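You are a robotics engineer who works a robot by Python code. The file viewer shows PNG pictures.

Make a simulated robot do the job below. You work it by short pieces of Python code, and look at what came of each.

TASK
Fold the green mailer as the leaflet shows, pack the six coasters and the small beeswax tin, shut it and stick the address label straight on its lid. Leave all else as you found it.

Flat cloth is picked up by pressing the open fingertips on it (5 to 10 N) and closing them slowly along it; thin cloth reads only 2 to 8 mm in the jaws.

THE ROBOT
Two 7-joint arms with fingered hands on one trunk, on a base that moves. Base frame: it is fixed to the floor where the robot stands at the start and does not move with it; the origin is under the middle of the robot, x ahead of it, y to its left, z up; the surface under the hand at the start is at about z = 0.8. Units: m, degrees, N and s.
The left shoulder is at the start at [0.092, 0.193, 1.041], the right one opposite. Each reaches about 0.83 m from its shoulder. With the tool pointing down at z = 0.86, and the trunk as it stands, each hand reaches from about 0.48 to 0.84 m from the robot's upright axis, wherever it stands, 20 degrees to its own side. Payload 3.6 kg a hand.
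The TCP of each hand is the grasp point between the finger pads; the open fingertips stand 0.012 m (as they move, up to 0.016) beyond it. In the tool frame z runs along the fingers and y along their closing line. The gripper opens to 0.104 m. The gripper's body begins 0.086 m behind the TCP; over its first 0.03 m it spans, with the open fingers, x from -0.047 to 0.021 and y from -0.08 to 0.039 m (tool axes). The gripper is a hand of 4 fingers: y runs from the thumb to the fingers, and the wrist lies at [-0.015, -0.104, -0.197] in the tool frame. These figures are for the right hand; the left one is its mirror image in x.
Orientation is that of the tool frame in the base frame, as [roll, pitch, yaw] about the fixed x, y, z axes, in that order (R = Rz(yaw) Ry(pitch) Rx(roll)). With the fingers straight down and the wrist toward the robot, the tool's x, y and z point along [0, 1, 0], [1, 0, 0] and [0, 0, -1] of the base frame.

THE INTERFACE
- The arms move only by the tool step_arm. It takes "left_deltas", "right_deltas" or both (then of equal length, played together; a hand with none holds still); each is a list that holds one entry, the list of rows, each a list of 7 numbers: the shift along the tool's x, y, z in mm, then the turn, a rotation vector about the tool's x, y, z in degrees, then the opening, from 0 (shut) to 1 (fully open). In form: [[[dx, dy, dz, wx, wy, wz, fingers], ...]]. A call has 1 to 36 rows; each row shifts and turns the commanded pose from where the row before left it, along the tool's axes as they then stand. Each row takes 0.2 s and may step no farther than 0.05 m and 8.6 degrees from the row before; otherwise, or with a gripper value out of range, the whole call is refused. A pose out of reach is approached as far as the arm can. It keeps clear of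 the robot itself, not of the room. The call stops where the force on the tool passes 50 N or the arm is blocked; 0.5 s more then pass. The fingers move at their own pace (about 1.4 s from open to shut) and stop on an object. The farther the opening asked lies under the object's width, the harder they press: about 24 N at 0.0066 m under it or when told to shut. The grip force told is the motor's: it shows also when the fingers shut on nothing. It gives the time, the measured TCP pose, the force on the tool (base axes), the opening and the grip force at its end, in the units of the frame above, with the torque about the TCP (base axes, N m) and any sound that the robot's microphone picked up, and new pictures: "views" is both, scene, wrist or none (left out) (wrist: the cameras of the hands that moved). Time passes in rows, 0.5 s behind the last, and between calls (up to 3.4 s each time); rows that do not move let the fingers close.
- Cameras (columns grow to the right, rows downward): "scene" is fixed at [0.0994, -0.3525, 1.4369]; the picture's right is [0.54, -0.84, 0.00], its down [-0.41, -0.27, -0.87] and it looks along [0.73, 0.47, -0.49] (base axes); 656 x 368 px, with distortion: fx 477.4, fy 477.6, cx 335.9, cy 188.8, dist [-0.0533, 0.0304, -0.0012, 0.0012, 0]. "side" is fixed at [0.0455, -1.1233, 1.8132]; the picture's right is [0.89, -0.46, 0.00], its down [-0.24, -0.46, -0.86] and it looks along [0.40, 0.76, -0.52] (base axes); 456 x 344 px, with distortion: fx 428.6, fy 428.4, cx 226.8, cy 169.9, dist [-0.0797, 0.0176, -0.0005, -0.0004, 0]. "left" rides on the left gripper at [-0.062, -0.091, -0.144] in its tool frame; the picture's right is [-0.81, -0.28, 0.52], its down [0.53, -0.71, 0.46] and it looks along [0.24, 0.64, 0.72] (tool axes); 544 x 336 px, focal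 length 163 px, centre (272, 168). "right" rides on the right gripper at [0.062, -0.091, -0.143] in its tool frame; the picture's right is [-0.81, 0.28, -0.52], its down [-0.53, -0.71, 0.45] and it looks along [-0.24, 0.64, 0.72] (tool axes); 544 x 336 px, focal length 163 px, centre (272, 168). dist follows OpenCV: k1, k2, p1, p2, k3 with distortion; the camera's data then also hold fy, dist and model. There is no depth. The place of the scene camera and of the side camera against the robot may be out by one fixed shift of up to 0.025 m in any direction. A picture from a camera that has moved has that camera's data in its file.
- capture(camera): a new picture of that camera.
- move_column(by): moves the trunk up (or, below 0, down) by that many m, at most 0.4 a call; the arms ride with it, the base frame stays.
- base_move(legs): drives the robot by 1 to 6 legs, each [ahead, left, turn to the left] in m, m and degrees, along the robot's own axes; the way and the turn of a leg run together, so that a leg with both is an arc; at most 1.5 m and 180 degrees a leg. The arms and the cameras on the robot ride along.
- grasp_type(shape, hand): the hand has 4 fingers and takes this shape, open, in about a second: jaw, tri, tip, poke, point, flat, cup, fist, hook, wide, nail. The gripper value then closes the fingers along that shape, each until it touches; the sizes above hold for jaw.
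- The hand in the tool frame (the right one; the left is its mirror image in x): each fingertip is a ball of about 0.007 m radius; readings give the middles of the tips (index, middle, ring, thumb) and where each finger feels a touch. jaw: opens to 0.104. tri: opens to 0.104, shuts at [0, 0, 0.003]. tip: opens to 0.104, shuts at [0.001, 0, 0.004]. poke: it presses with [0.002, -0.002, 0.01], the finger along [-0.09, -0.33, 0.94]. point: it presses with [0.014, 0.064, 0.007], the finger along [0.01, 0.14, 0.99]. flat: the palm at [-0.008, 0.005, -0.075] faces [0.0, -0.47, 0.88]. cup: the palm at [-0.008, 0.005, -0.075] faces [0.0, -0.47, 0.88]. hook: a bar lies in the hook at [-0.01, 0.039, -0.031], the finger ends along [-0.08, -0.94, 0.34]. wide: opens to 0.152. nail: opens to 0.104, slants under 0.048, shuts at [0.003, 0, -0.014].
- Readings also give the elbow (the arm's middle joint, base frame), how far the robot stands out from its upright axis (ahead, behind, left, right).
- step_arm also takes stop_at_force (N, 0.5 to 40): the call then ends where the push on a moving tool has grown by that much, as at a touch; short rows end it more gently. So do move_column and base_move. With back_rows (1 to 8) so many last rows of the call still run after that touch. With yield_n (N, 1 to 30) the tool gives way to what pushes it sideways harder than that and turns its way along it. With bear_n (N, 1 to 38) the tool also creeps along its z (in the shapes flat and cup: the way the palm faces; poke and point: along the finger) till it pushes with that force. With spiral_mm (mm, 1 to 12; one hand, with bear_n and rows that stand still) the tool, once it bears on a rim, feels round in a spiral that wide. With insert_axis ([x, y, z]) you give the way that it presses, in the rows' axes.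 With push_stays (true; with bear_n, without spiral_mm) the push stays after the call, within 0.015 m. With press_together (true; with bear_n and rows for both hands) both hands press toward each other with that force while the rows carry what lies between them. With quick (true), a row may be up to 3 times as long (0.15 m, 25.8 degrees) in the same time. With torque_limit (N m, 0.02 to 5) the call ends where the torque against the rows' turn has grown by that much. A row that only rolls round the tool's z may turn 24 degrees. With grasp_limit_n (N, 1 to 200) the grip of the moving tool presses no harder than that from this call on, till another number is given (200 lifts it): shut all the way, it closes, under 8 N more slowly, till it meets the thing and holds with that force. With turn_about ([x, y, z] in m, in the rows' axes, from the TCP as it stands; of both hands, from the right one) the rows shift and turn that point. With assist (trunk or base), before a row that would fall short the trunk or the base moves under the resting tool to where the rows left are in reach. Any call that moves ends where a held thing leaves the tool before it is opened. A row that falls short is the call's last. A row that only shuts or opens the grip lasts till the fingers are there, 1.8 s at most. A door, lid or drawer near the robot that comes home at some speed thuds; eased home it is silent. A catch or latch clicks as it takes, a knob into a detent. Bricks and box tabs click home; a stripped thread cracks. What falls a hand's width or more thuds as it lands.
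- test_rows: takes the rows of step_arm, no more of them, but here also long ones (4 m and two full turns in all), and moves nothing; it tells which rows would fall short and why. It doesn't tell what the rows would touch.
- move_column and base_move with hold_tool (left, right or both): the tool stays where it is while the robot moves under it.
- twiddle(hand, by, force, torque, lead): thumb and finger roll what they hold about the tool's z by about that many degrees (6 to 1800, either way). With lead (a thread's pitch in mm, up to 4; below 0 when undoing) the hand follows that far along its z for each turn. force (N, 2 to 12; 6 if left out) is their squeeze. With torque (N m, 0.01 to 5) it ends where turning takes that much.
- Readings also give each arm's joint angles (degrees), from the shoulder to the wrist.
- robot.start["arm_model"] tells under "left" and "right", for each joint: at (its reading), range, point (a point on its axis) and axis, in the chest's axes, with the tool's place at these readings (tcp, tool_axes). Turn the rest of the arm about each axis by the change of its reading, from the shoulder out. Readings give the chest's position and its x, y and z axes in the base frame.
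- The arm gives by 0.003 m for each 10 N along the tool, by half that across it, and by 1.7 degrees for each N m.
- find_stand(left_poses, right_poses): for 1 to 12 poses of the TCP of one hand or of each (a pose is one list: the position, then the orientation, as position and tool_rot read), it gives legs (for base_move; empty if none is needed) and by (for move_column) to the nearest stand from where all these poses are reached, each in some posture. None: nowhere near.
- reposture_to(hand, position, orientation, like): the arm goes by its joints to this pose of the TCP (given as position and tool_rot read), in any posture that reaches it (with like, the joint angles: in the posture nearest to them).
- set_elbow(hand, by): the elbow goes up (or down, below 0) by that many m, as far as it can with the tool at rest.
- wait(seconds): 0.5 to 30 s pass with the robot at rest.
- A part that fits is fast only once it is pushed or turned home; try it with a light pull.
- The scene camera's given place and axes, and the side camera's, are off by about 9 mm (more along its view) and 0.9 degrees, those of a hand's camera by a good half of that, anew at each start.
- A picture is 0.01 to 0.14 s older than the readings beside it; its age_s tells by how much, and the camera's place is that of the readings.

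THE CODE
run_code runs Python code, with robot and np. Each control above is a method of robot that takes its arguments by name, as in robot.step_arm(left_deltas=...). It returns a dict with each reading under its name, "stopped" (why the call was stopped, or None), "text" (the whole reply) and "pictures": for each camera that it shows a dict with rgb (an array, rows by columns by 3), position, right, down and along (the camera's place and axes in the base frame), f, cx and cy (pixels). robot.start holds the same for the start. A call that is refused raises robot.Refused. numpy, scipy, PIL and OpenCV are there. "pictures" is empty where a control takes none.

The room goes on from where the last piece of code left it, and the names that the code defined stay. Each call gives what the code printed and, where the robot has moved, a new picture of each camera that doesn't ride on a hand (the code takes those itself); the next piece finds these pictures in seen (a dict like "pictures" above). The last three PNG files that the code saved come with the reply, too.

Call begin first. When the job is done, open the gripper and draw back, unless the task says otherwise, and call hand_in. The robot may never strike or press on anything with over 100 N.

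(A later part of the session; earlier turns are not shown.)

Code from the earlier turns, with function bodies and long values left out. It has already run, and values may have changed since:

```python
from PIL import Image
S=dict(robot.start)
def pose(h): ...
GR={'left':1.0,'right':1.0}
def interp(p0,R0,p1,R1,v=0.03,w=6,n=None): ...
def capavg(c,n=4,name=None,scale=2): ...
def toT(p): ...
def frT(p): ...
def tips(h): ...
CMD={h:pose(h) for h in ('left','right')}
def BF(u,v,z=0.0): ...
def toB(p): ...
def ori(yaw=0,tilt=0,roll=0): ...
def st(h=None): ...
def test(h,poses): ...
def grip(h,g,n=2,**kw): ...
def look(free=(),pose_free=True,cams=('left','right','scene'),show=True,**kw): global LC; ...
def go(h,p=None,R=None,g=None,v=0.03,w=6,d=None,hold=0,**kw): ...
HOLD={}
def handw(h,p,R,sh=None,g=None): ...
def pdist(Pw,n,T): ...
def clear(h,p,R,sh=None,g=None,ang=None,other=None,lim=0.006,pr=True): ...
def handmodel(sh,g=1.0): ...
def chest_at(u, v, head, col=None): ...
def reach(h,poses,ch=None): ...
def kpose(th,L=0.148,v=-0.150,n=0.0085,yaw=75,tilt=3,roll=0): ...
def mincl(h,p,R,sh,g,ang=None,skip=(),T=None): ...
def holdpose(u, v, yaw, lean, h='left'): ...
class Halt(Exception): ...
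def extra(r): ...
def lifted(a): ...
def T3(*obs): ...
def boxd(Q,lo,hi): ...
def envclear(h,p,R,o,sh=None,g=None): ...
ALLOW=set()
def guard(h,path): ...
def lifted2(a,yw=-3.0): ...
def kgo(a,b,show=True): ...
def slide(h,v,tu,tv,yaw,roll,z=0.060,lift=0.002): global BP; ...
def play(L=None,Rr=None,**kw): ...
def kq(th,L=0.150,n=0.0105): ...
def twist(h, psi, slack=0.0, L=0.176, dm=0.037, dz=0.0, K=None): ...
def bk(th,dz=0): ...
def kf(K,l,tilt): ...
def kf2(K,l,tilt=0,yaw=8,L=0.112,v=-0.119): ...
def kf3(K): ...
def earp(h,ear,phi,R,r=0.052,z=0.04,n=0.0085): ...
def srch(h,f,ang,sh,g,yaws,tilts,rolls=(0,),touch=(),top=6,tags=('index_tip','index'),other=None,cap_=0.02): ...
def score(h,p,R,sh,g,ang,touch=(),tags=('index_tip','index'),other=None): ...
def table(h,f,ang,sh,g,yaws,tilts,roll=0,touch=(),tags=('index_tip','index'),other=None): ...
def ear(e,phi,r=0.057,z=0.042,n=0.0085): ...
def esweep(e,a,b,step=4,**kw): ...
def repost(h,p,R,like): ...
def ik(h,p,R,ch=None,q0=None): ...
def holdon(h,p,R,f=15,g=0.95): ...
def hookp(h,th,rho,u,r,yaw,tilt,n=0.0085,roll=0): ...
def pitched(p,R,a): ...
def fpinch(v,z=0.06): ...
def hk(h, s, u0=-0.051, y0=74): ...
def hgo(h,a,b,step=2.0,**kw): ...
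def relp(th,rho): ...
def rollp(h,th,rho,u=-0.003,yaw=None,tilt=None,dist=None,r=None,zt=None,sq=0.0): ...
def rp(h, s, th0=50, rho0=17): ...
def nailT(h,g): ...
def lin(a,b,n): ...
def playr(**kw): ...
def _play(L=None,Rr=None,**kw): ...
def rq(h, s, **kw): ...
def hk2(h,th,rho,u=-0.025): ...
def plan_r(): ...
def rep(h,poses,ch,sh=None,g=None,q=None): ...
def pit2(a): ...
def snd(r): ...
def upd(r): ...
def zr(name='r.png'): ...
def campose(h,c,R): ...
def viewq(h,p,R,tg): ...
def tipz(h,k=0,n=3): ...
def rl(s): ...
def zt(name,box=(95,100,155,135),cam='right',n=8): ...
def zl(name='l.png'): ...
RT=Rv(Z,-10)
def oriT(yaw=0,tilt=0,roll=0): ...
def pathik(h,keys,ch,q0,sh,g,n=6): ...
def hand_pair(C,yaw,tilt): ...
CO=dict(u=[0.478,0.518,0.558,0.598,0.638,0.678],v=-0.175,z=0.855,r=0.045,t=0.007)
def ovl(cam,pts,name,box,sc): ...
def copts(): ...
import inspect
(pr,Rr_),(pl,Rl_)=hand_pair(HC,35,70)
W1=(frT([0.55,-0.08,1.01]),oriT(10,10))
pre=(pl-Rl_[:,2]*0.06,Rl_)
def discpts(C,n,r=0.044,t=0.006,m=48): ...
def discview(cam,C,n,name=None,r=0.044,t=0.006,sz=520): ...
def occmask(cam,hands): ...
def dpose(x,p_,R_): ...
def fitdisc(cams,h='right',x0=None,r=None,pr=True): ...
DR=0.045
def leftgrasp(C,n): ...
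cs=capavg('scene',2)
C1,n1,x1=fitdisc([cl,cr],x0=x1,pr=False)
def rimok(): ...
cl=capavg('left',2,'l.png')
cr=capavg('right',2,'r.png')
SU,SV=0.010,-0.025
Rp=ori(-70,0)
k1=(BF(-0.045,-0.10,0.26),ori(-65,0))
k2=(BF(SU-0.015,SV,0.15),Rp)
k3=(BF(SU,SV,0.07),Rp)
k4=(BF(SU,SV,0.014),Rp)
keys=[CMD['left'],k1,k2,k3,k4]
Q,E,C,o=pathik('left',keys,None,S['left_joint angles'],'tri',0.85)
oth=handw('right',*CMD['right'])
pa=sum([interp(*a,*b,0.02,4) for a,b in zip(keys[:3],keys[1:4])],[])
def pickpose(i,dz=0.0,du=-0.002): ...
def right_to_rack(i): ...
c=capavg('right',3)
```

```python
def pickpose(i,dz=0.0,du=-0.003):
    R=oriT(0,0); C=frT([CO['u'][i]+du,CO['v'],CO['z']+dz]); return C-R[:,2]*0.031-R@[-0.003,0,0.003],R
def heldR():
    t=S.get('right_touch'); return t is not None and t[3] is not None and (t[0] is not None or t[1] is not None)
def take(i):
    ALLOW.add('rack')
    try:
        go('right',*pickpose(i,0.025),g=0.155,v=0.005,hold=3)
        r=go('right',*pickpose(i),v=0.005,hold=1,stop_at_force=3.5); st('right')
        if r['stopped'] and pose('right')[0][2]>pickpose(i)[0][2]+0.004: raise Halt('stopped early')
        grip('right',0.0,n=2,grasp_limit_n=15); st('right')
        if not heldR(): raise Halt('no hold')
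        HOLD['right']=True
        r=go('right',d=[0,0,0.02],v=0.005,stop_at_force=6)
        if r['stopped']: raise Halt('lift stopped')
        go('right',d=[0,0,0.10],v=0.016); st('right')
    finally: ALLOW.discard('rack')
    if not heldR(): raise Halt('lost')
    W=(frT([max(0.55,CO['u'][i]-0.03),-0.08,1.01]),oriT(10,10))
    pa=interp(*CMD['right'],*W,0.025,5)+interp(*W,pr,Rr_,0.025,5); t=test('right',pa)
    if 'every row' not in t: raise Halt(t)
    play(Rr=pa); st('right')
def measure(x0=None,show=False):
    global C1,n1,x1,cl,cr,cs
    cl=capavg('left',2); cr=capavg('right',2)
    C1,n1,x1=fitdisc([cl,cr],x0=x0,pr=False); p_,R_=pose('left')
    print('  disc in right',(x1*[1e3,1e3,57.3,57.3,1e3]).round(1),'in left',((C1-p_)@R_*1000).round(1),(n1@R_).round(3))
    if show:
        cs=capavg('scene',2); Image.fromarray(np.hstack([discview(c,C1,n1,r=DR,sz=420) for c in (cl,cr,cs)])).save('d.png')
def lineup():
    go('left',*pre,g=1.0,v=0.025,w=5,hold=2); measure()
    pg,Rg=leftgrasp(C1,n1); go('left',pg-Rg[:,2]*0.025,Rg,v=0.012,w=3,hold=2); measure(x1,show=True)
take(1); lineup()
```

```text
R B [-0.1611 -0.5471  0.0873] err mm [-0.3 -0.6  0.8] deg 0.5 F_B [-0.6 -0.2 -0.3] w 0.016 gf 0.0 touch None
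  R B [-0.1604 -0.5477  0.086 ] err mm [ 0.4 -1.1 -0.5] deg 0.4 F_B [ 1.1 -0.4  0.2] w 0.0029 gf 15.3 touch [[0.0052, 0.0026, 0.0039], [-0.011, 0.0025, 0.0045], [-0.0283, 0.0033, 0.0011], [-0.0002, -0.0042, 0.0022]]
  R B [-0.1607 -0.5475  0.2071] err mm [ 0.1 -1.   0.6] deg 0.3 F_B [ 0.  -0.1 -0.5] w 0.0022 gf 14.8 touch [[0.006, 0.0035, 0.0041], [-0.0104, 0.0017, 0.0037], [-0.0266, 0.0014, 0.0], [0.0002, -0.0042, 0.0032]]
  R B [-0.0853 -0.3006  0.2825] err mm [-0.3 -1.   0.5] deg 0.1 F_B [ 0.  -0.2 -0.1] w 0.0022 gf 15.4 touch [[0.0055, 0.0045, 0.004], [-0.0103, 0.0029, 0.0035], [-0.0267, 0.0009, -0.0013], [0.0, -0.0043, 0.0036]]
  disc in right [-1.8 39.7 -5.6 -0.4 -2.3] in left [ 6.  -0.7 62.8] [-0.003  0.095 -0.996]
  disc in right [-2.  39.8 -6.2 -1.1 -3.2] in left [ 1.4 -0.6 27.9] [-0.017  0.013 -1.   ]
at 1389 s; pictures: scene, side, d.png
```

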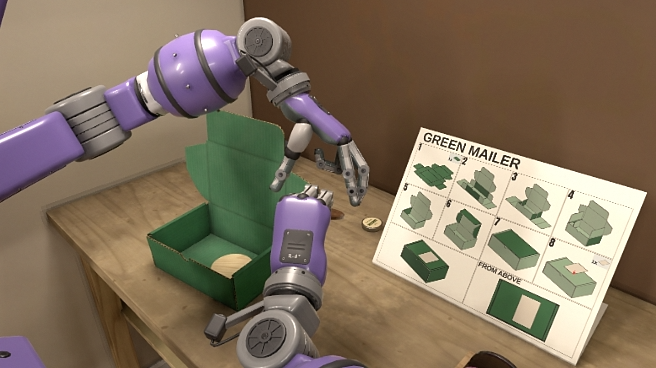

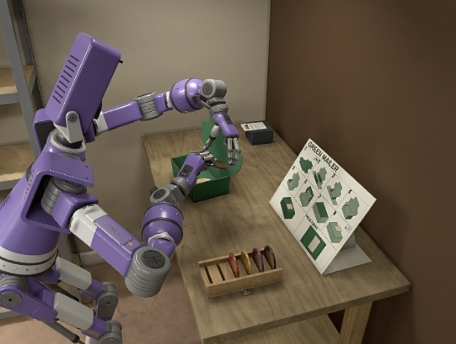

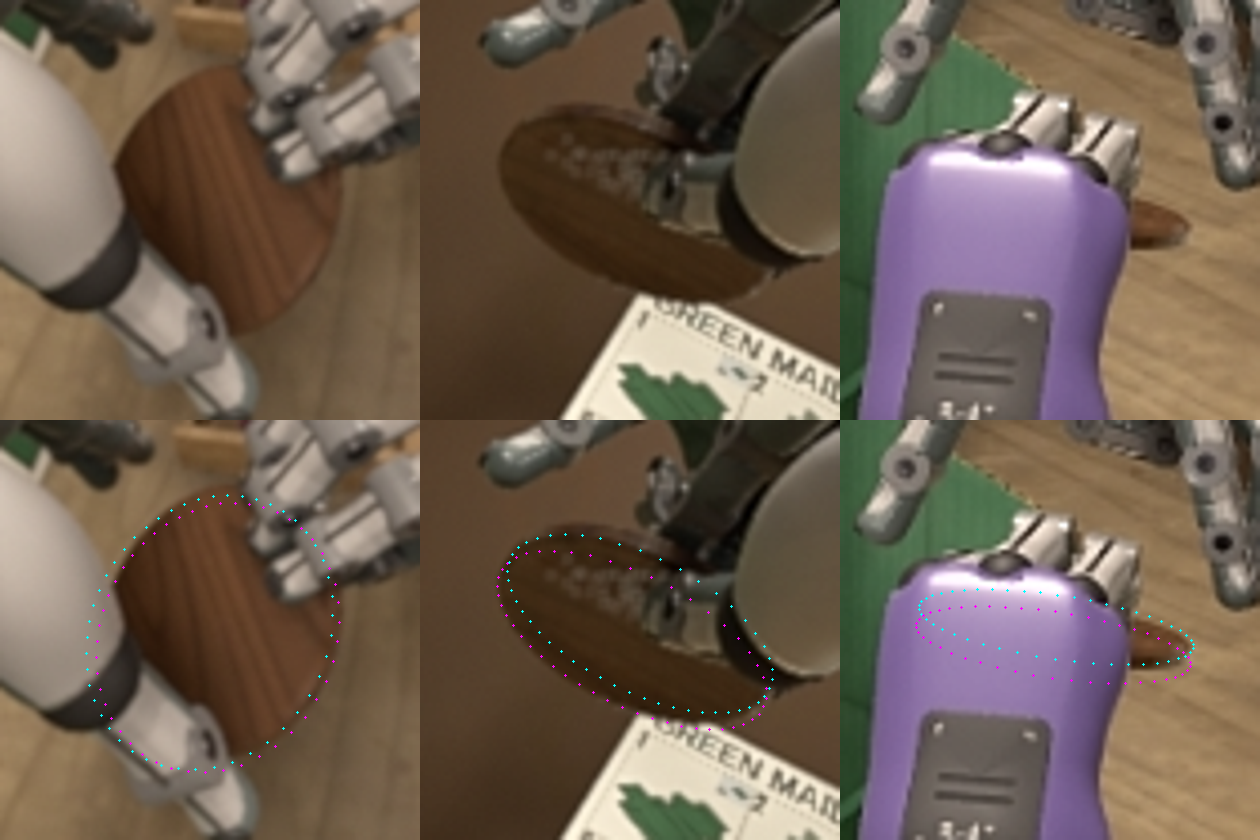

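```python
src=inspect.getsource(fitdisc).replace("((x[4]-y0)/0.006)**2*0.05","((x[4]-y0)/0.0015)**2*0.05").replace("np.tanh(d/0.12)","np.tanh(d/0.08)")
exec(src); FD_SRC=src
print((np.array(S['right_fingertips'])*1000).round(1))
cl=capavg('left',4); cr=capavg('right',4); cs=capavg('scene',4)
for cams in ([cl,cr],[cl,cr,cs]):
    C1,n1,x1=fitdisc(cams,pr=True)
Image.fromarray(np.hstack([discview(c,C1,n1,r=DR,sz=500) for c in (cl,cr,cs)])).save('d.png')
```

```text
[[  6.4   8.    3.8]
 [-10.7   7.2   4. ]
 [-28.2   5.5  -0.3]
 [ -0.7  -8.9   2.3]]
   -1.049 [-2.3 37.6 -6.7  1.9 -0.2]
   -1.043 [-1.8 39.6 -5.3  1.3 -0.9]
   -1.043 [-1.8 39.6 -5.3  1.3 -0.9]
   -1.201 [-2.2 37.8 -6.5  2.  -0. ]
   -1.200 [-1.7 39.5 -5.4  1.2 -1. ]
   -1.200 [-1.7 39.5 -5.4  1.2 -0.9]
at 1389 s; pictures: d.png
```

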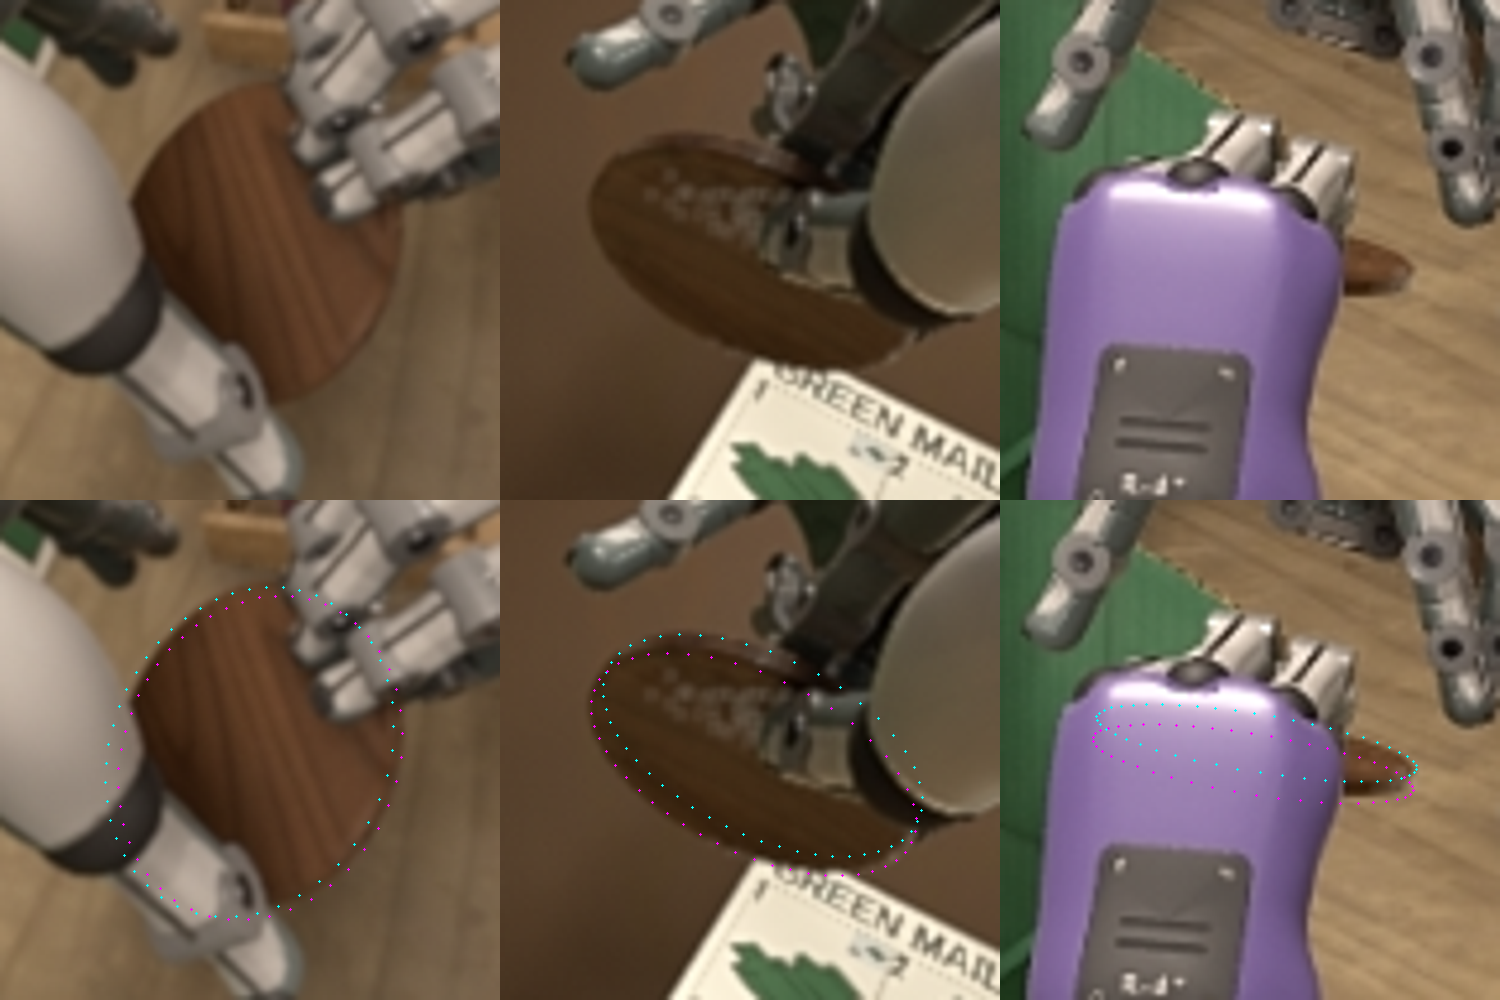

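```python
def handover():
    pg,Rg=leftgrasp(C1,n1)
    r=go('left',pg,Rg,v=0.005,w=2,hold=2,stop_at_force=3)
    if r['stopped']: st(); raise Halt('left stopped')
    grip('left',0.7,n=6,grasp_limit_n=7); go('left',hold=2); st()
    t=S.get('left_touch'); ft=np.array(S['left_fingertips'])
    ok=t is not None and all(t[k] is not None and abs(t[k][2]-ft[k,2])<0.0045 for k in(0,1,3)) and 0.080<S['left_gripper_width']<0.09
    if not ok: measure(x1,show=True); raise Halt('rim grip doubtful')
    HOLD['left']=True; HOLD['right']=False
    grip('right',0.16,n=4)
    if not rimok(): st(); raise Halt('rim lost')
    grip('right',0.25,n=2); go('right',d=-CMD['right'][1][:,2]*0.045,v=0.01); st('left')
def stack(i):
    ks=[CMD['left'],k1,k2,k3]
    play(L=sum([interp(*a,*b,0.02,4) for a,b in zip(ks[:-1],ks[1:])],[])+[k3]); st('left')
    if not rimok(): raise Halt('rim lost')
    zt=0.009+0.006*i
    go('left',BF(SU,SV,zt+0.012),v=0.011,hold=1)
    r=go('left',BF(SU,SV,zt-0.004),v=0.002,stop_at_force=2.2); st('left')
    HOLD['left']=False
    go('left',d=[0,0,0.0005]); grip('left',0.97,n=4)
    go('left',BF(SU,SV,0.09),v=0.012); play(L=interp(*CMD['left'],*k2,0.025,5)+interp(*k2,*k1,0.025,5))
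    capavg('left',2,'l.png')
handover(); stack(1); right_to_rack(2)
c=capavg('right',3); ovl(c,copts(),'r.png',(100,80,400,300),3)
```

```text
L B [-0.0505 -0.2857  0.269 ] err mm [ 1.1  1.1 -0.1] deg 0.1 F_B [ 1.2 -1.2  0.3] w 0.0914 gf 6.8 touch [[-0.0087, 0.045, -0.0002], [0.0068, 0.0445, 0.0039], None, [0.0, -0.0444, 0.001]]
  R B [-0.0854 -0.3002  0.2812] err mm [-0.4 -0.6 -0.8] deg 0.3 F_B [-1.2  1.2 -0.5] w 0.0018 gf 14.8 touch [[0.0061, 0.004, 0.0033], [-0.01, 0.0019, 0.0036], [-0.0273, 0.0, -0.0009], [-0.0001, -0.0041, 0.0023]]
  disc in right [-4.6 36.9 -3.8  3.8 -0.6] in left [-2.6  2.6  4.5] [ 0.033 -0.044 -0.998]
Traceback (most recent call last):
  File "code182", line 24, in <module>
    handover(); stack(1); right_to_rack(2)
    ~~~~~~~~^^
  File "code182", line 8, in handover
    if not ok: measure(x1,show=True); raise Halt('rim grip doubtful')
                                      ^^^^^^^^^^^^^^^^^^^^^^^^^^^^^^^
Halt: rim grip doubtful
at 1394 s; pictures: scene, side, d.png
```

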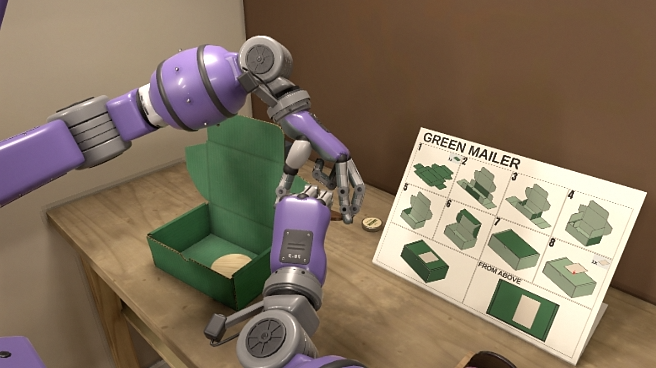

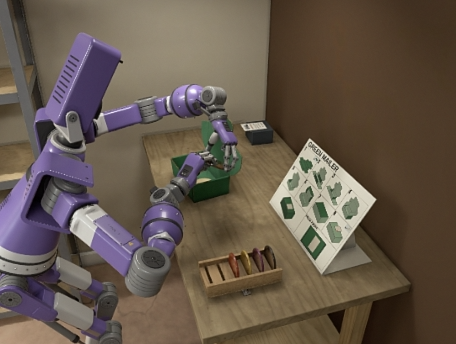

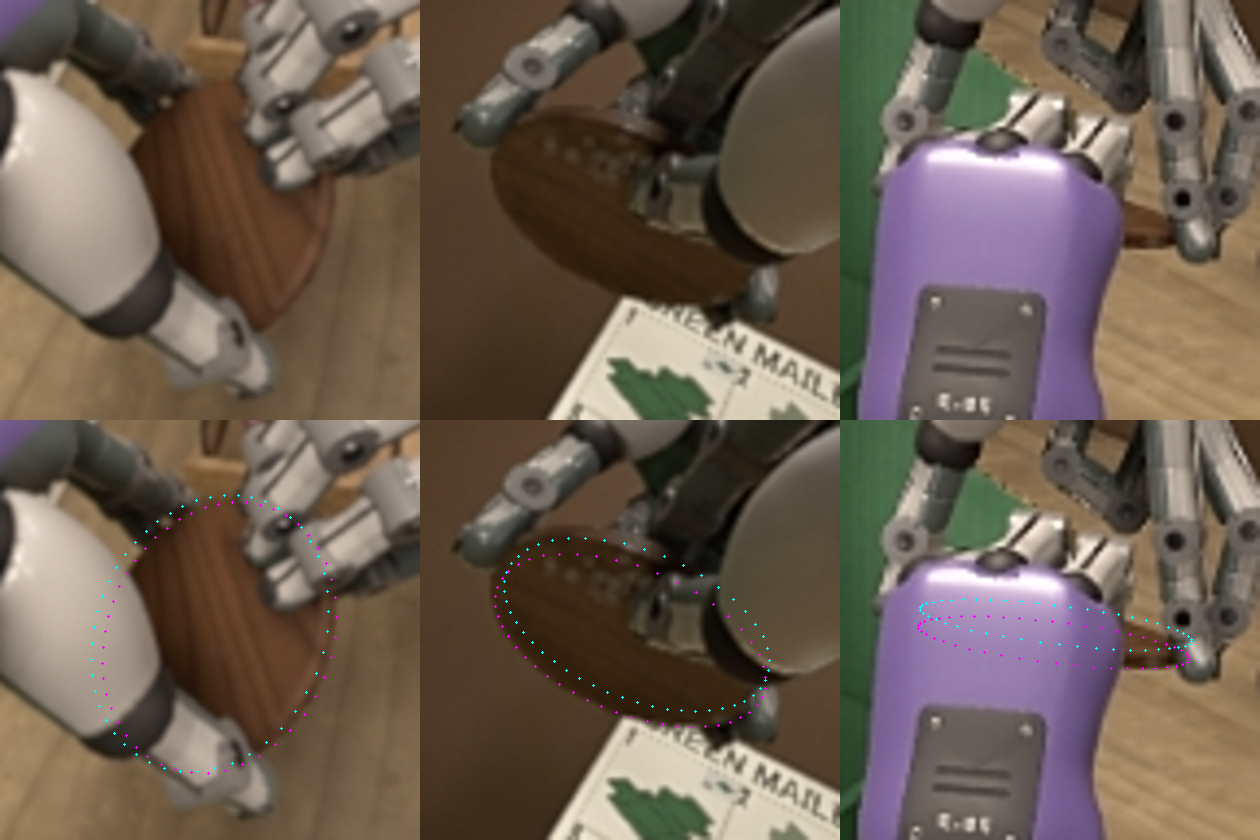

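```python
print((np.array(S['left_fingertips'])*1000).round(1))
go('left',hold=4); st('left'); print((np.array(S['left_fingertips'])*1000).round(1))
```

```text
[[ -8.3  52.3   4.3]
 [  8.6  48.5   4.2]
 [ 24.5  -5.1 -65.6]
 [  0.6 -50.1   4.6]]
  L B [-0.0506 -0.2857  0.2691] err mm [ 1.   1.1 -0. ] deg 0.1 F_B [ 0.9 -1.2  0.2] w 0.0912 gf 7.3 touch [[-0.0085, 0.0448, 0.0017], [0.0071, 0.044, 0.0042], None, [-0.0003, -0.0447, 0.0007]]
[[ -8.3  52.3   4.3]
 [  8.1  50.    4. ]
 [ 25.6  -3.7 -66.2]
 [  0.8 -49.4   3.7]]
at 1395 s; pictures: scene, side
```

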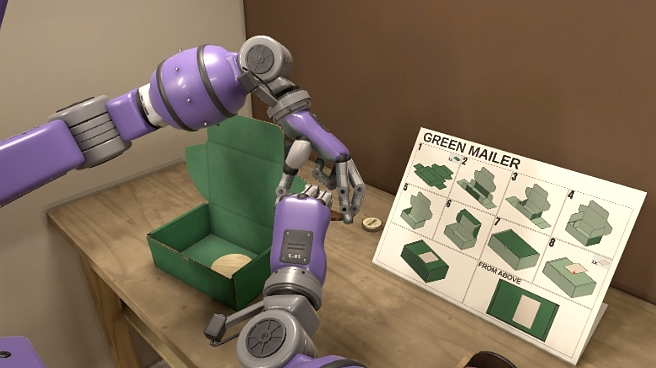

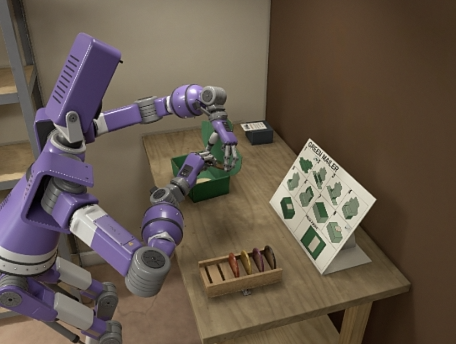

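```python
def release_right():
    HOLD['left']=True; HOLD['right']=False
    grip('right',0.16,n=4); st('left')
    if not rimok(): st(); raise Halt('rim lost')
    grip('right',0.25,n=2); go('right',d=-CMD['right'][1][:,2]*0.045,v=0.01); st('left')
def handover():
    pg,Rg=leftgrasp(C1,n1)
    r=go('left',pg,Rg,v=0.005,w=2,hold=2,stop_at_force=3)
    if r['stopped']: st(); raise Halt('left stopped')
    grip('left',0.7,n=6,grasp_limit_n=7); go('left',hold=2); st()
    t=S.get('left_touch'); ft=np.array(S['left_fingertips'])
    ok=t is not None and all(t[k] is not None and abs(t[k][2]-ft[k,2])<0.0048 for k in(0,1,3)) and 0.080<S['left_gripper_width']<0.093
    if not ok: print((ft*1000).round(1)); measure(x1,show=True); raise Halt('rim grip doubtful')
    release_right()
release_right(); stack(1); right_to_rack(2)
c=capavg('right',3); ovl(c,copts(),'r.png',(100,80,400,300),3)
```

```text
L B [-0.0507 -0.2854  0.2688] err mm [ 0.9  1.4 -0.3] deg 0.3 F_B [ 0.  -0.5  0.1] w 0.0901 gf 6.7 touch [[-0.009, 0.0452, 0.0018], [0.0069, 0.0447, 0.0049], None, [0.0001, -0.0438, 0.0007]]
  L B [-0.0507 -0.2854  0.2688] err mm [ 0.9  1.4 -0.3] deg 0.3 F_B [ 0.2  0.2 -0.9] w 0.0912 gf 7.2 touch [[-0.0088, 0.0454, 0.0032], [0.0073, 0.044, 0.0045], None, [-0.0004, -0.043, 0.0011]]
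  L B [ 0.0106 -0.0251  0.0684] err mm [ 0.6 -0.1 -1.6] deg 0.2 F_B [-0.3  0.3 -0.2] w 0.0908 gf 7.1 touch [[-0.0081, 0.0455, 0.0031], [0.0071, 0.0455, 0.0033], None, [-0.0002, -0.0429, 0.0014]]
   TXT ["stopped in row 6 (left hand): the force on the tool changed by as much as was asked; the commanded pose now lies on the row's line, as far along as the tool got"]
  STOPPED: stopped in row 6 (left hand): the force on the tool changed by as much as was asked; the commanded pose now lies on the row's line, as far a
  L B [ 0.0115 -0.0257  0.0201] err mm [ 1.2 -0.9  1.3] deg 0.2 F_B [0.2 0.2 1. ] w 0.0907 gf 6.9 touch [[-0.008, 0.0459, 0.0035], [0.0077, 0.045, 0.0043], None, [0.0001, -0.0444, 0.0019]]
  R B [-0.1211 -0.5525  0.1167] err mm [0.2 0.2 0.2] deg 0.2 F_B [-0.2  0.1 -0.1] w 0.0193 gf 0.1 touch None
at 1418 s; pictures: scene, side, l.png, r.png
```

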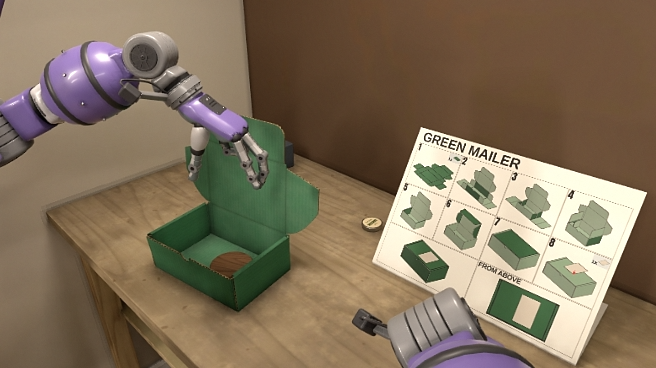

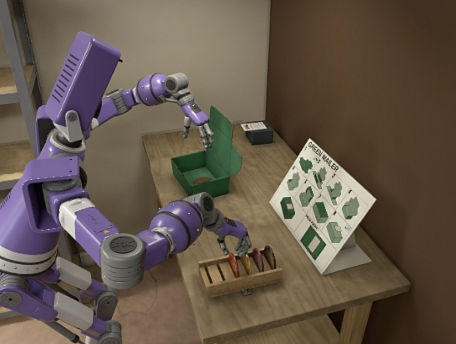

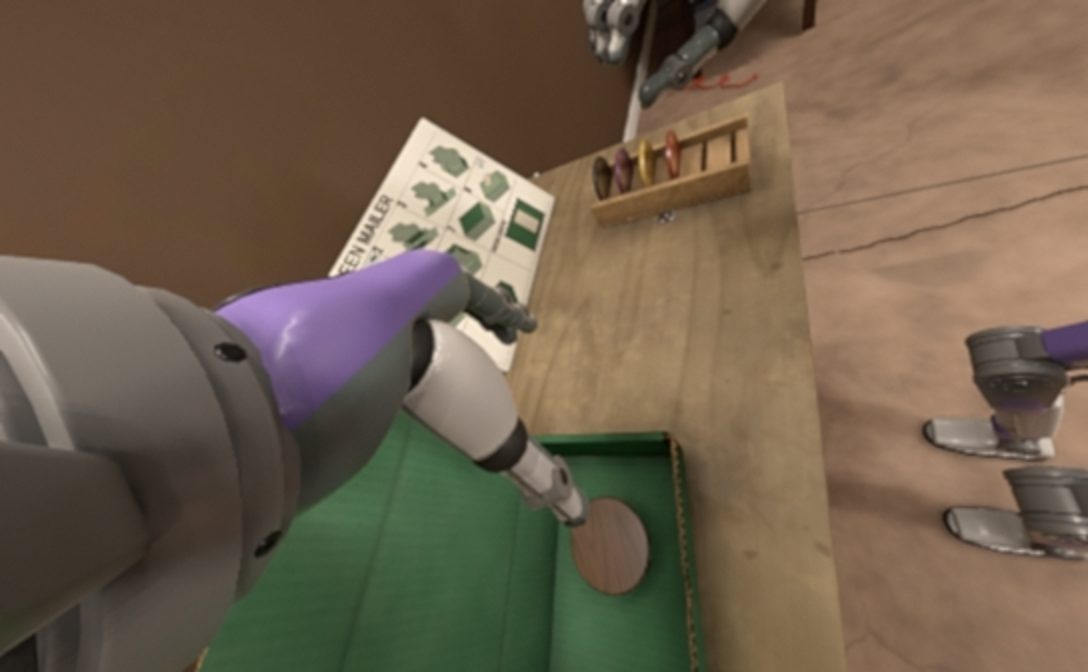

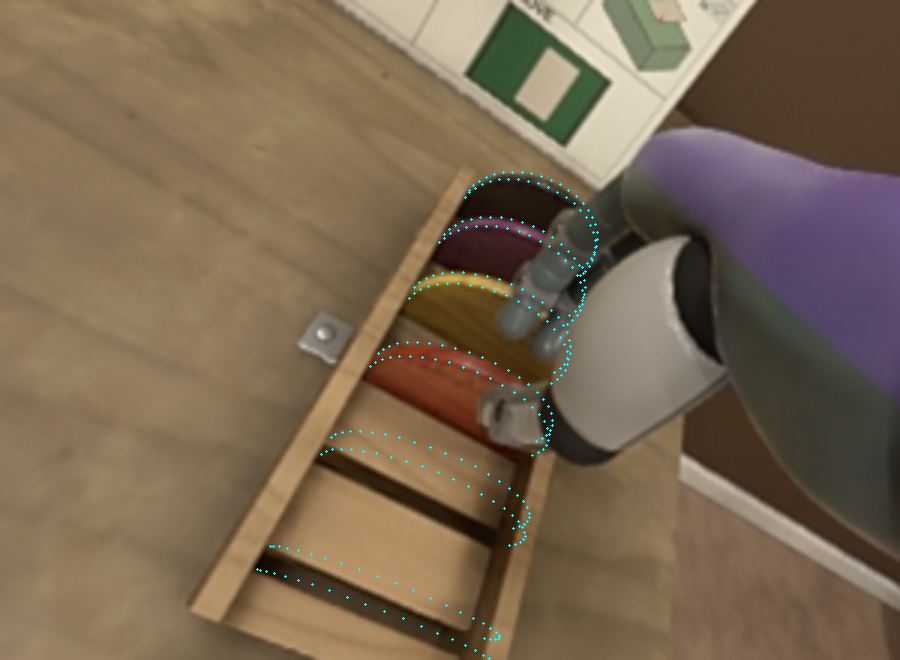

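```python
ZT=0.019
def stack(i):
    global ZT
    ks=[CMD['left'],k1,k2,(BF(SU,SV,0.085),Rp)]
    play(L=sum([interp(*a,*b,0.02,4) for a,b in zip(ks[:-1],ks[1:])],[])+[ks[-1]]); st('left')
    if not rimok(): raise Halt('rim lost')
    zt=ZT+0.007
    go('left',BF(SU,SV,zt+0.010),v=0.011,hold=1)
    r=go('left',BF(SU,SV,zt-0.008),v=0.002,stop_at_force=2.2); st('left'); ZT=toB(CMD['left'][0])[2]
    HOLD['left']=False
    go('left',d=[0,0,0.0005]); grip('left',0.97,n=4)
    go('left',BF(SU,SV,0.10),v=0.012); play(L=interp(*CMD['left'],*k2,0.025,5)+interp(*k2,*k1,0.025,5))
    capavg('left',2,'l.png')
DT=0.007
take(2); lineup()
```

```text
R B [-0.1212 -0.5523  0.0863] err mm [ 0.1  0.4 -0.2] deg 0.2 F_B [-0.6 -0.6  0. ] w 0.0163 gf 0.1 touch None
  R B [-0.1205 -0.5528  0.0871] err mm [ 0.8 -0.2  0.6] deg 0.3 F_B [ 1.9 -0.5  0.2] w 0.0023 gf 14.9 touch [[0.0072, 0.0032, 0.0036], [-0.01, 0.0031, 0.0037], [-0.0272, 0.0024, -0.0003], [-0.0001, -0.0044, 0.0021]]
   TXT ["stopped in row 2 (right hand): the force on the tool changed by as much as was asked; the commanded pose now lies on the row's line, as far along as the tool got"]
  STOPPED: stopped in row 2 (right hand): the force on the tool changed by as much as was asked; the commanded pose now lies on the row's line, as far 
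Traceback (most recent call last):
  File "code185", line 15, in <module>
    take(2); lineup()
    ~~~~^^^
  File "code180", line 15, in take
    if r['stopped']: raise Halt('lift stopped')
                     ^^^^^^^^^^^^^^^^^^^^^^^^^^
Halt: lift stopped
at 1422 s; pictures: scene, side
```

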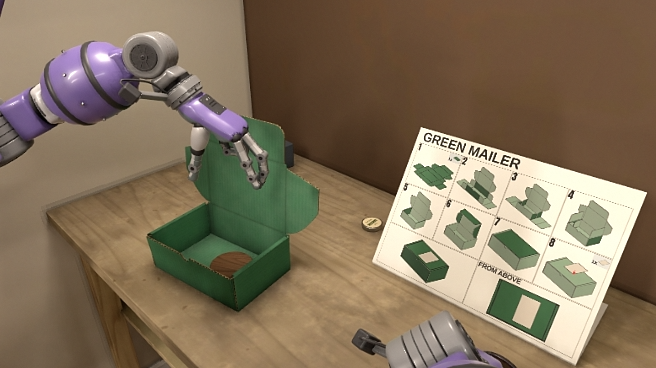

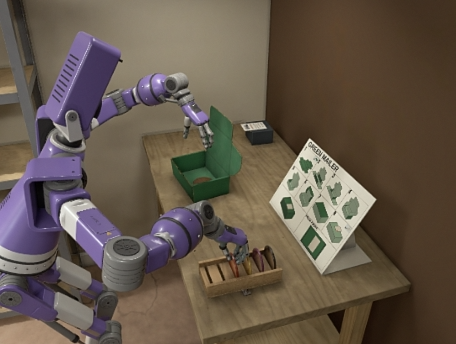

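```python
ALLOW.add('rack')
go('right',hold=2); st('right'); print(np.array(S['right_mean force'])@RT, toT(CMD['right'][0]))
go('right',d=RT@[0.0018,0,0],hold=3); st('right')
r=go('right',d=[0,0,0.02],v=0.003,stop_at_force=6); st('right')
```

```text
R B [-0.1206 -0.552   0.0895] err mm [0.5 0.7 1.4] deg 0.3 F_B [2.7 0.6 1.7] w 0.0022 gf 14.6 touch [[0.0073, 0.0031, 0.0041], [-0.0102, 0.0031, 0.0036], [-0.0278, 0.0024, 0.0006], [0.0, -0.0038, 0.0029]]
[2.5409 0.9659 1.74  ] [ 0.5542 -0.172   0.8881]
  R B [-0.1192 -0.5523  0.0879] err mm [ 0.1  0.7 -0.2] deg 0.3 F_B [0.5 0.2 0.3] w 0.0021 gf 14.8 touch [[0.0064, 0.002, 0.0044], [-0.01, 0.0033, 0.0047], [-0.0285, 0.0019, -0.0001], [0.0017, -0.004, 0.002]]
  R B [-0.1187 -0.5518  0.1092] err mm [0.6 1.2 1.1] deg 0.3 F_B [ 0.4  0.  -0.2] w 0.0014 gf 14.7 touch [[0.0064, 0.0029, 0.0037], [-0.0095, 0.0028, 0.0053], [-0.0275, 0.0021, 0.0007], [0.0006, -0.004, 0.0025]]
at 1426 s; pictures: scene, side
```

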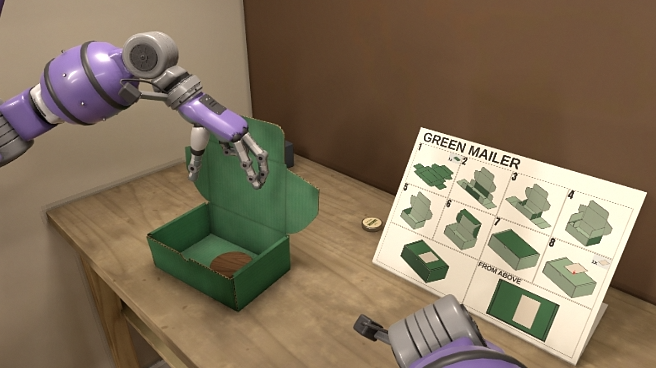

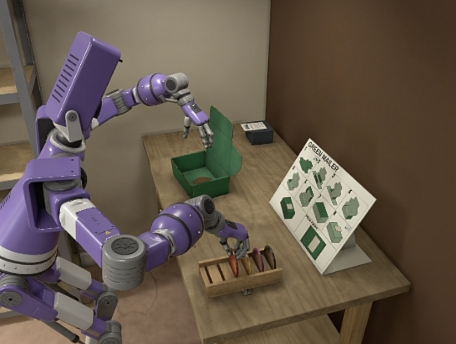

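```python
def carry(i):
    ALLOW.add('rack')
    try: go('right',d=[0,0,0.10],v=0.016); st('right')
    finally: ALLOW.discard('rack')
    if not heldR(): raise Halt('lost')
    W=(frT([max(0.55,CO['u'][i]-0.04),-0.08,1.01]),oriT(10,10))
    pa=interp(*CMD['right'],*W,0.025,5)+interp(*W,pr,Rr_,0.025,5); t=test('right',pa)
    if 'every row' not in t: raise Halt(t)
    play(Rr=pa); st('right')
def take(i):
    ALLOW.add('rack')
    try:
        go('right',*pickpose(i,0.025),g=0.155,v=0.005,hold=3)
        r=go('right',*pickpose(i),v=0.005,hold=1,stop_at_force=3.5); st('right')
        if r['stopped'] and pose('right')[0][2]>pickpose(i)[0][2]+0.004: raise Halt('stopped early')
        go('right',d=RT@[0.0015,0,0]); grip('right',0.0,n=2,grasp_limit_n=15); go('right',hold=2); st('right')
        if not heldR(): raise Halt('no hold')
        HOLD['right']=True
        F=(np.array(S['right_mean force'])@RT)[0]
        if abs(F)>0.9: go('right',d=RT@[np.clip(F*0.0007,-.002,.002),0,0],hold=1)
        r=go('right',d=[0,0,0.02],v=0.004,stop_at_force=6)
        if r['stopped']: raise Halt('lift stopped')
    finally: ALLOW.discard('rack')
    carry(i)
carry(2); lineup()
```

```text
R B [-0.119  -0.5515  0.2073] err mm [ 0.3  1.5 -0.8] deg 0.1 F_B [-0.5 -0.5 -0.4] w 0.0014 gf 15.1 touch [[0.0079, 0.0031, 0.004], [-0.0098, 0.0022, 0.0043], [-0.0259, 0.0002, -0.0012], [0.0013, -0.0044, 0.0031]]
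  R B [-0.0852 -0.3011  0.2809] err mm [-0.1 -1.5 -1.1] deg 0.3 F_B [ 0.  -0.1  1.2] w 0.0004 gf 15.8 touch [[0.007, 0.0037, 0.0036], [-0.0102, 0.0023, 0.0041], [-0.026, 0.0003, -0.0013], [0.0001, -0.0037, 0.0032]]
  disc in right [-4.2 34.9 -9.1  3.3 -0.4] in left [ 1.4  1.7 64.1] [ 0.057  0.156 -0.986]
  disc in right [-4.1 34.4 -6.   4.8 -0.2] in left [-1.5  0.1 27.9] [ 0.024 -0.054 -0.998]
at 1435 s; pictures: scene, side, d.png
```

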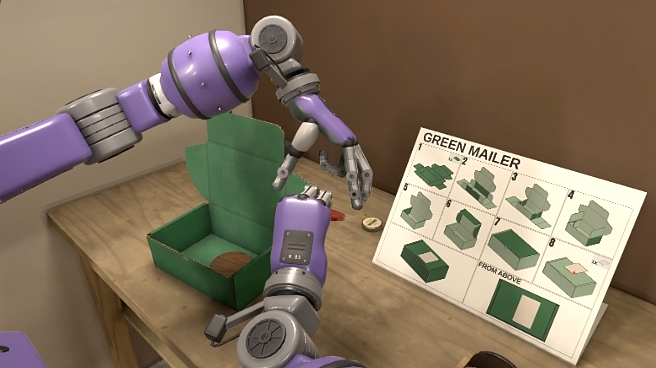

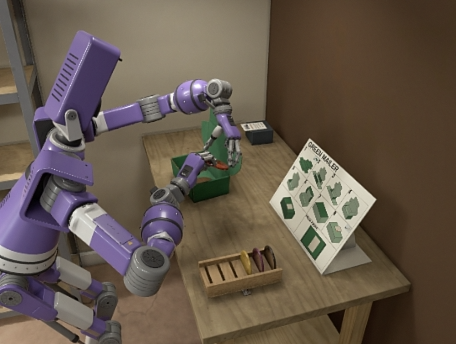

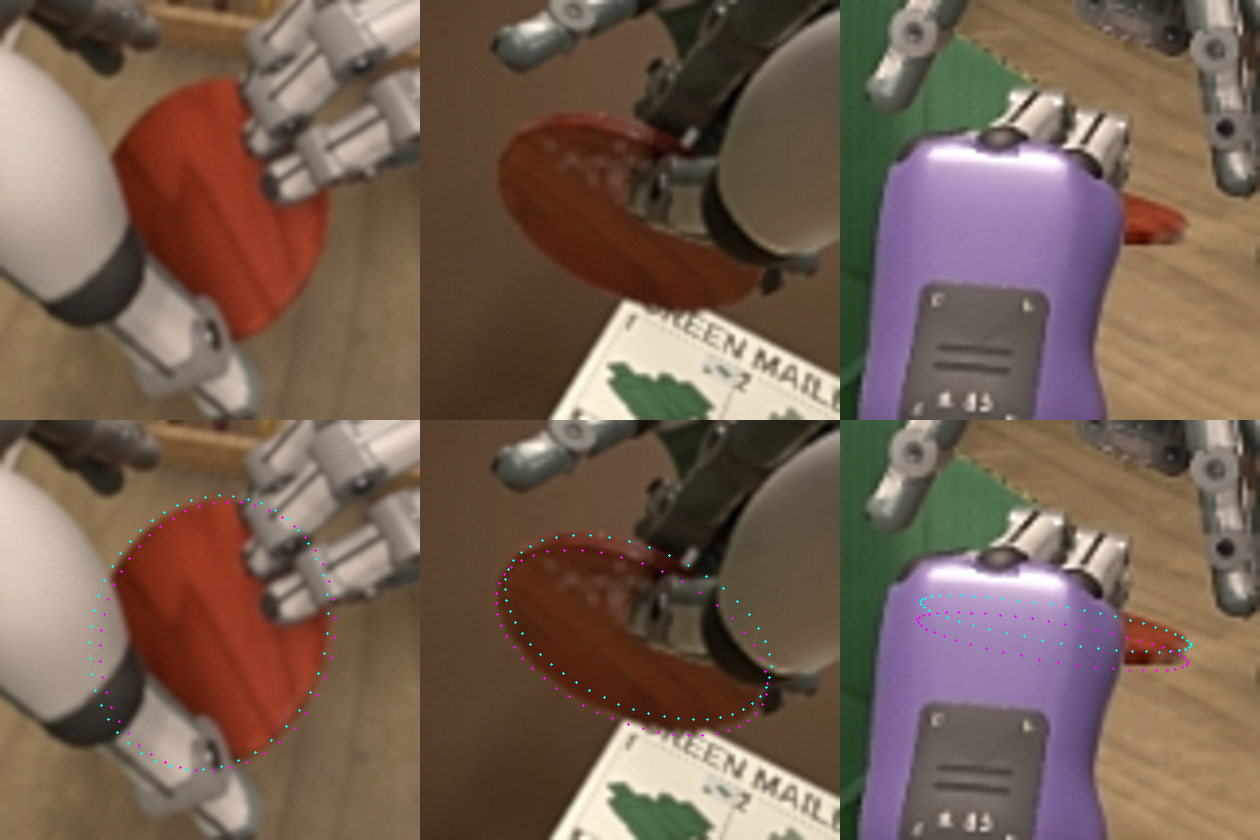

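```python
handover(); stack(2); right_to_rack(3)
c=capavg('right',3); ovl(c,copts(),'r.png',(100,80,400,300),2)
```

```text
L B [-0.054  -0.2901  0.269 ] err mm [0.5 0.5 0.5] deg 0.2 F_B [-0.2  0.8  0.2] w 0.0879 gf 7.0 touch [[-0.0067, 0.0452, 0.0022], [0.0064, 0.0457, 0.0042], None, [-0.0002, -0.0434, 0.0009]]
  R B [-0.0853 -0.3011  0.2807] err mm [-0.2 -1.5 -1.3] deg 0.1 F_B [ 0.8 -0.7 -0.3] w 0.0014 gf 14.9 touch [[0.0064, 0.0036, 0.0045], [-0.0095, 0.0021, 0.0041], [-0.0259, 0.0011, 0.0002], [-0.0005, -0.004, 0.0028]]
  L B [-0.0539 -0.2903  0.269 ] err mm [0.6 0.3 0.5] deg 0.2 F_B [-0.2  0.1  0. ] w 0.0878 gf 6.8 touch [[-0.0064, 0.0459, 0.0012], [0.0069, 0.0458, 0.0046], None, [-0.0002, -0.0431, 0.0006]]
  L B [-0.0541 -0.2903  0.2689] err mm [0.4 0.3 0.4] deg 0.2 F_B [ 0.1 -0.9  0.7] w 0.0882 gf 6.8 touch [[-0.0076, 0.0451, 0.0016], [0.007, 0.0461, 0.0047], None, [-0.0001, -0.043, 0.0008]]
  L B [ 0.0092 -0.0251  0.0833] err mm [-0.8 -0.1 -1.7] deg 0.1 F_B [0.3 0.  0.7] w 0.0882 gf 7.0 touch [[-0.0072, 0.0448, 0.0017], [0.0075, 0.0465, 0.0043], None, [0.0002, -0.0432, 0.0008]]
   TXT ["stopped in row 8 (left hand): the force on the tool changed by as much as was asked; the commanded pose now lies on the row's line, as far along as the tool got"]
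  STOPPED: stopped in row 8 (left hand): the force on the tool changed by as much as was asked; the commanded pose now lies on the row's line, as far a
  L B [ 0.0105 -0.0264  0.0248] err mm [ 0.6 -0.6 -0. ] deg 0.2 F_B [ 0.2 -0.4 -0.1] w 0.0881 gf 7.3 touch [[-0.0067, 0.0453, 0.0017], [0.0069, 0.0454, 0.0045], None, [0.0, -0.0439, 0.0018]]
  R B [-0.0809 -0.559   0.1159] err mm [ 0.9 -0.2 -0.6] deg 0.2 F_B [ 0.  -0.  -0.2] w 0.0185 gf 0.1 touch None
at 1463 s; pictures: scene, side, l.png, r.png
```

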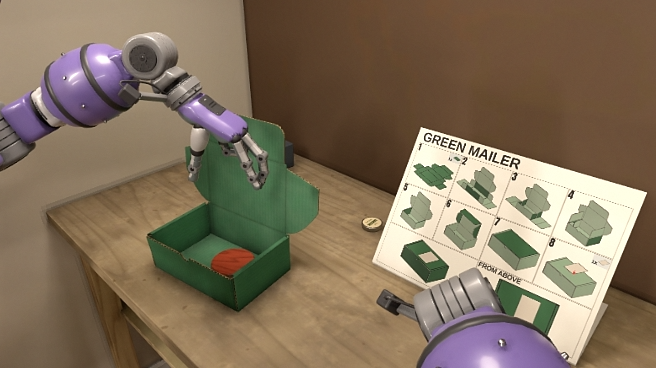

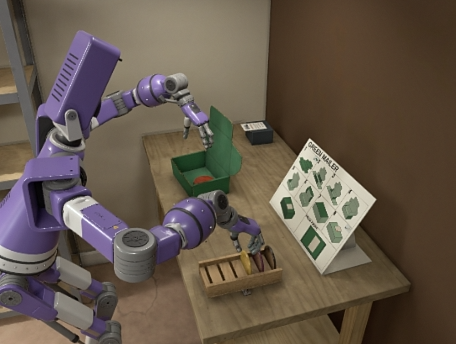

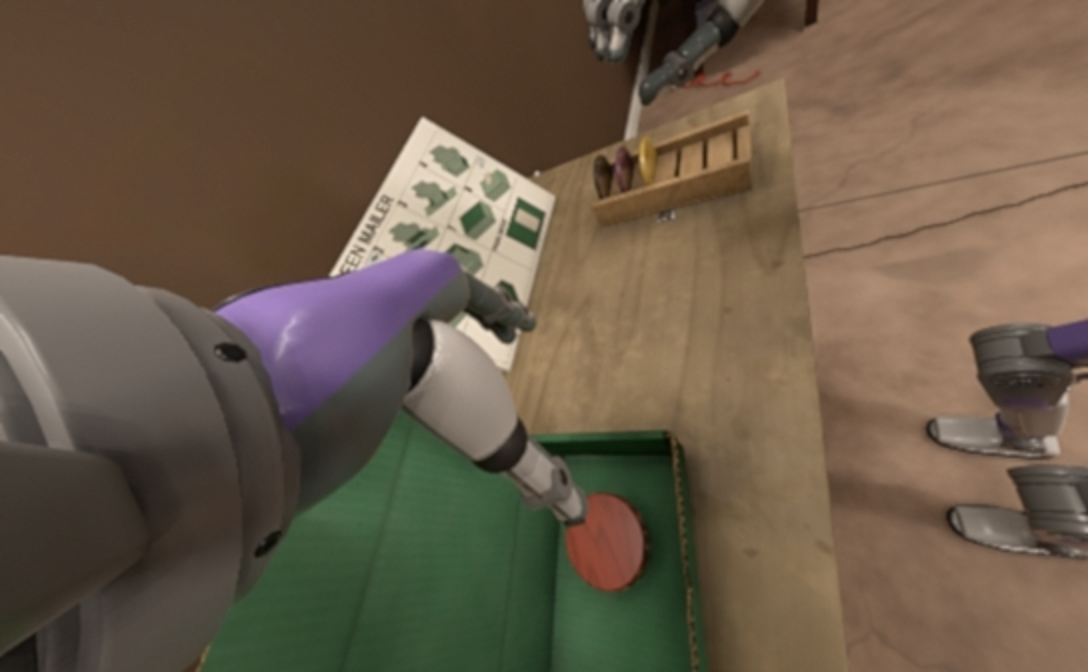

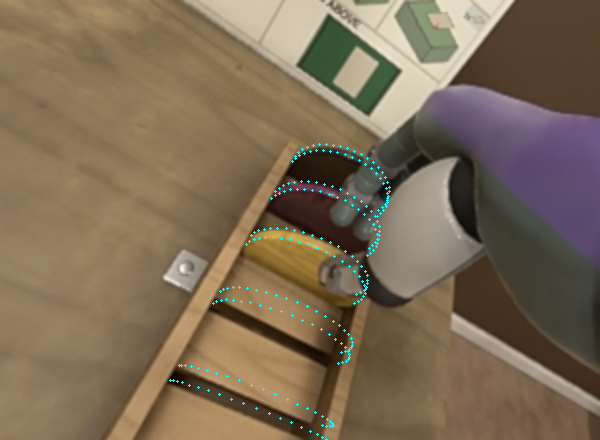

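```python
take(3); lineup()
```

```text
R B [-0.0804 -0.5591  0.0859] err mm [ 1.3 -0.3 -0.6] deg 0.1 F_B [ 0.1  0.1 -0.4] w 0.0169 gf 0.1 touch None
  R B [-0.0789 -0.5596  0.0859] err mm [ 1.3 -0.7 -0.6] deg 0.2 F_B [ 0.8  0.3 -0.4] w 0.0035 gf 15.0 touch [[0.0054, 0.0028, 0.0041], [-0.0108, 0.0025, 0.0034], [-0.0266, 0.0015, 0.0009], [0.0001, -0.0053, 0.0026]]
  R B [-0.0811 -0.5596  0.2066] err mm [-0.9 -0.6  0.1] deg 0.2 F_B [-0.8  0.1 -0.6] w 0.0031 gf 15.2 touch [[0.0052, 0.0028, 0.0039], [-0.0108, 0.0025, 0.0026], [-0.0273, 0.0, 0.0001], [0.0006, -0.0045, 0.0032]]
  R B [-0.0837 -0.3002  0.2825] err mm [ 1.3 -0.6  0.5] deg 0.1 F_B [0.5 0.3 0. ] w 0.0034 gf 14.5 touch [[0.0067, 0.0039, 0.0038], [-0.0104, 0.0022, 0.0026], [-0.0273, -0.0004, 0.0], [-0.0013, -0.0042, 0.003]]
  disc in right [-4.6 37.  -4.3  3.9 -1. ] in left [ 5.3  1.  63.5] [ 0.066  0.081 -0.995]
  disc in right [-6.1 36.5 -5.9  3.8 -1.2] in left [-0.5  2.6 28.5] [-0.003  0.028 -1.   ]
at 1484 s; pictures: scene, side, d.png
```

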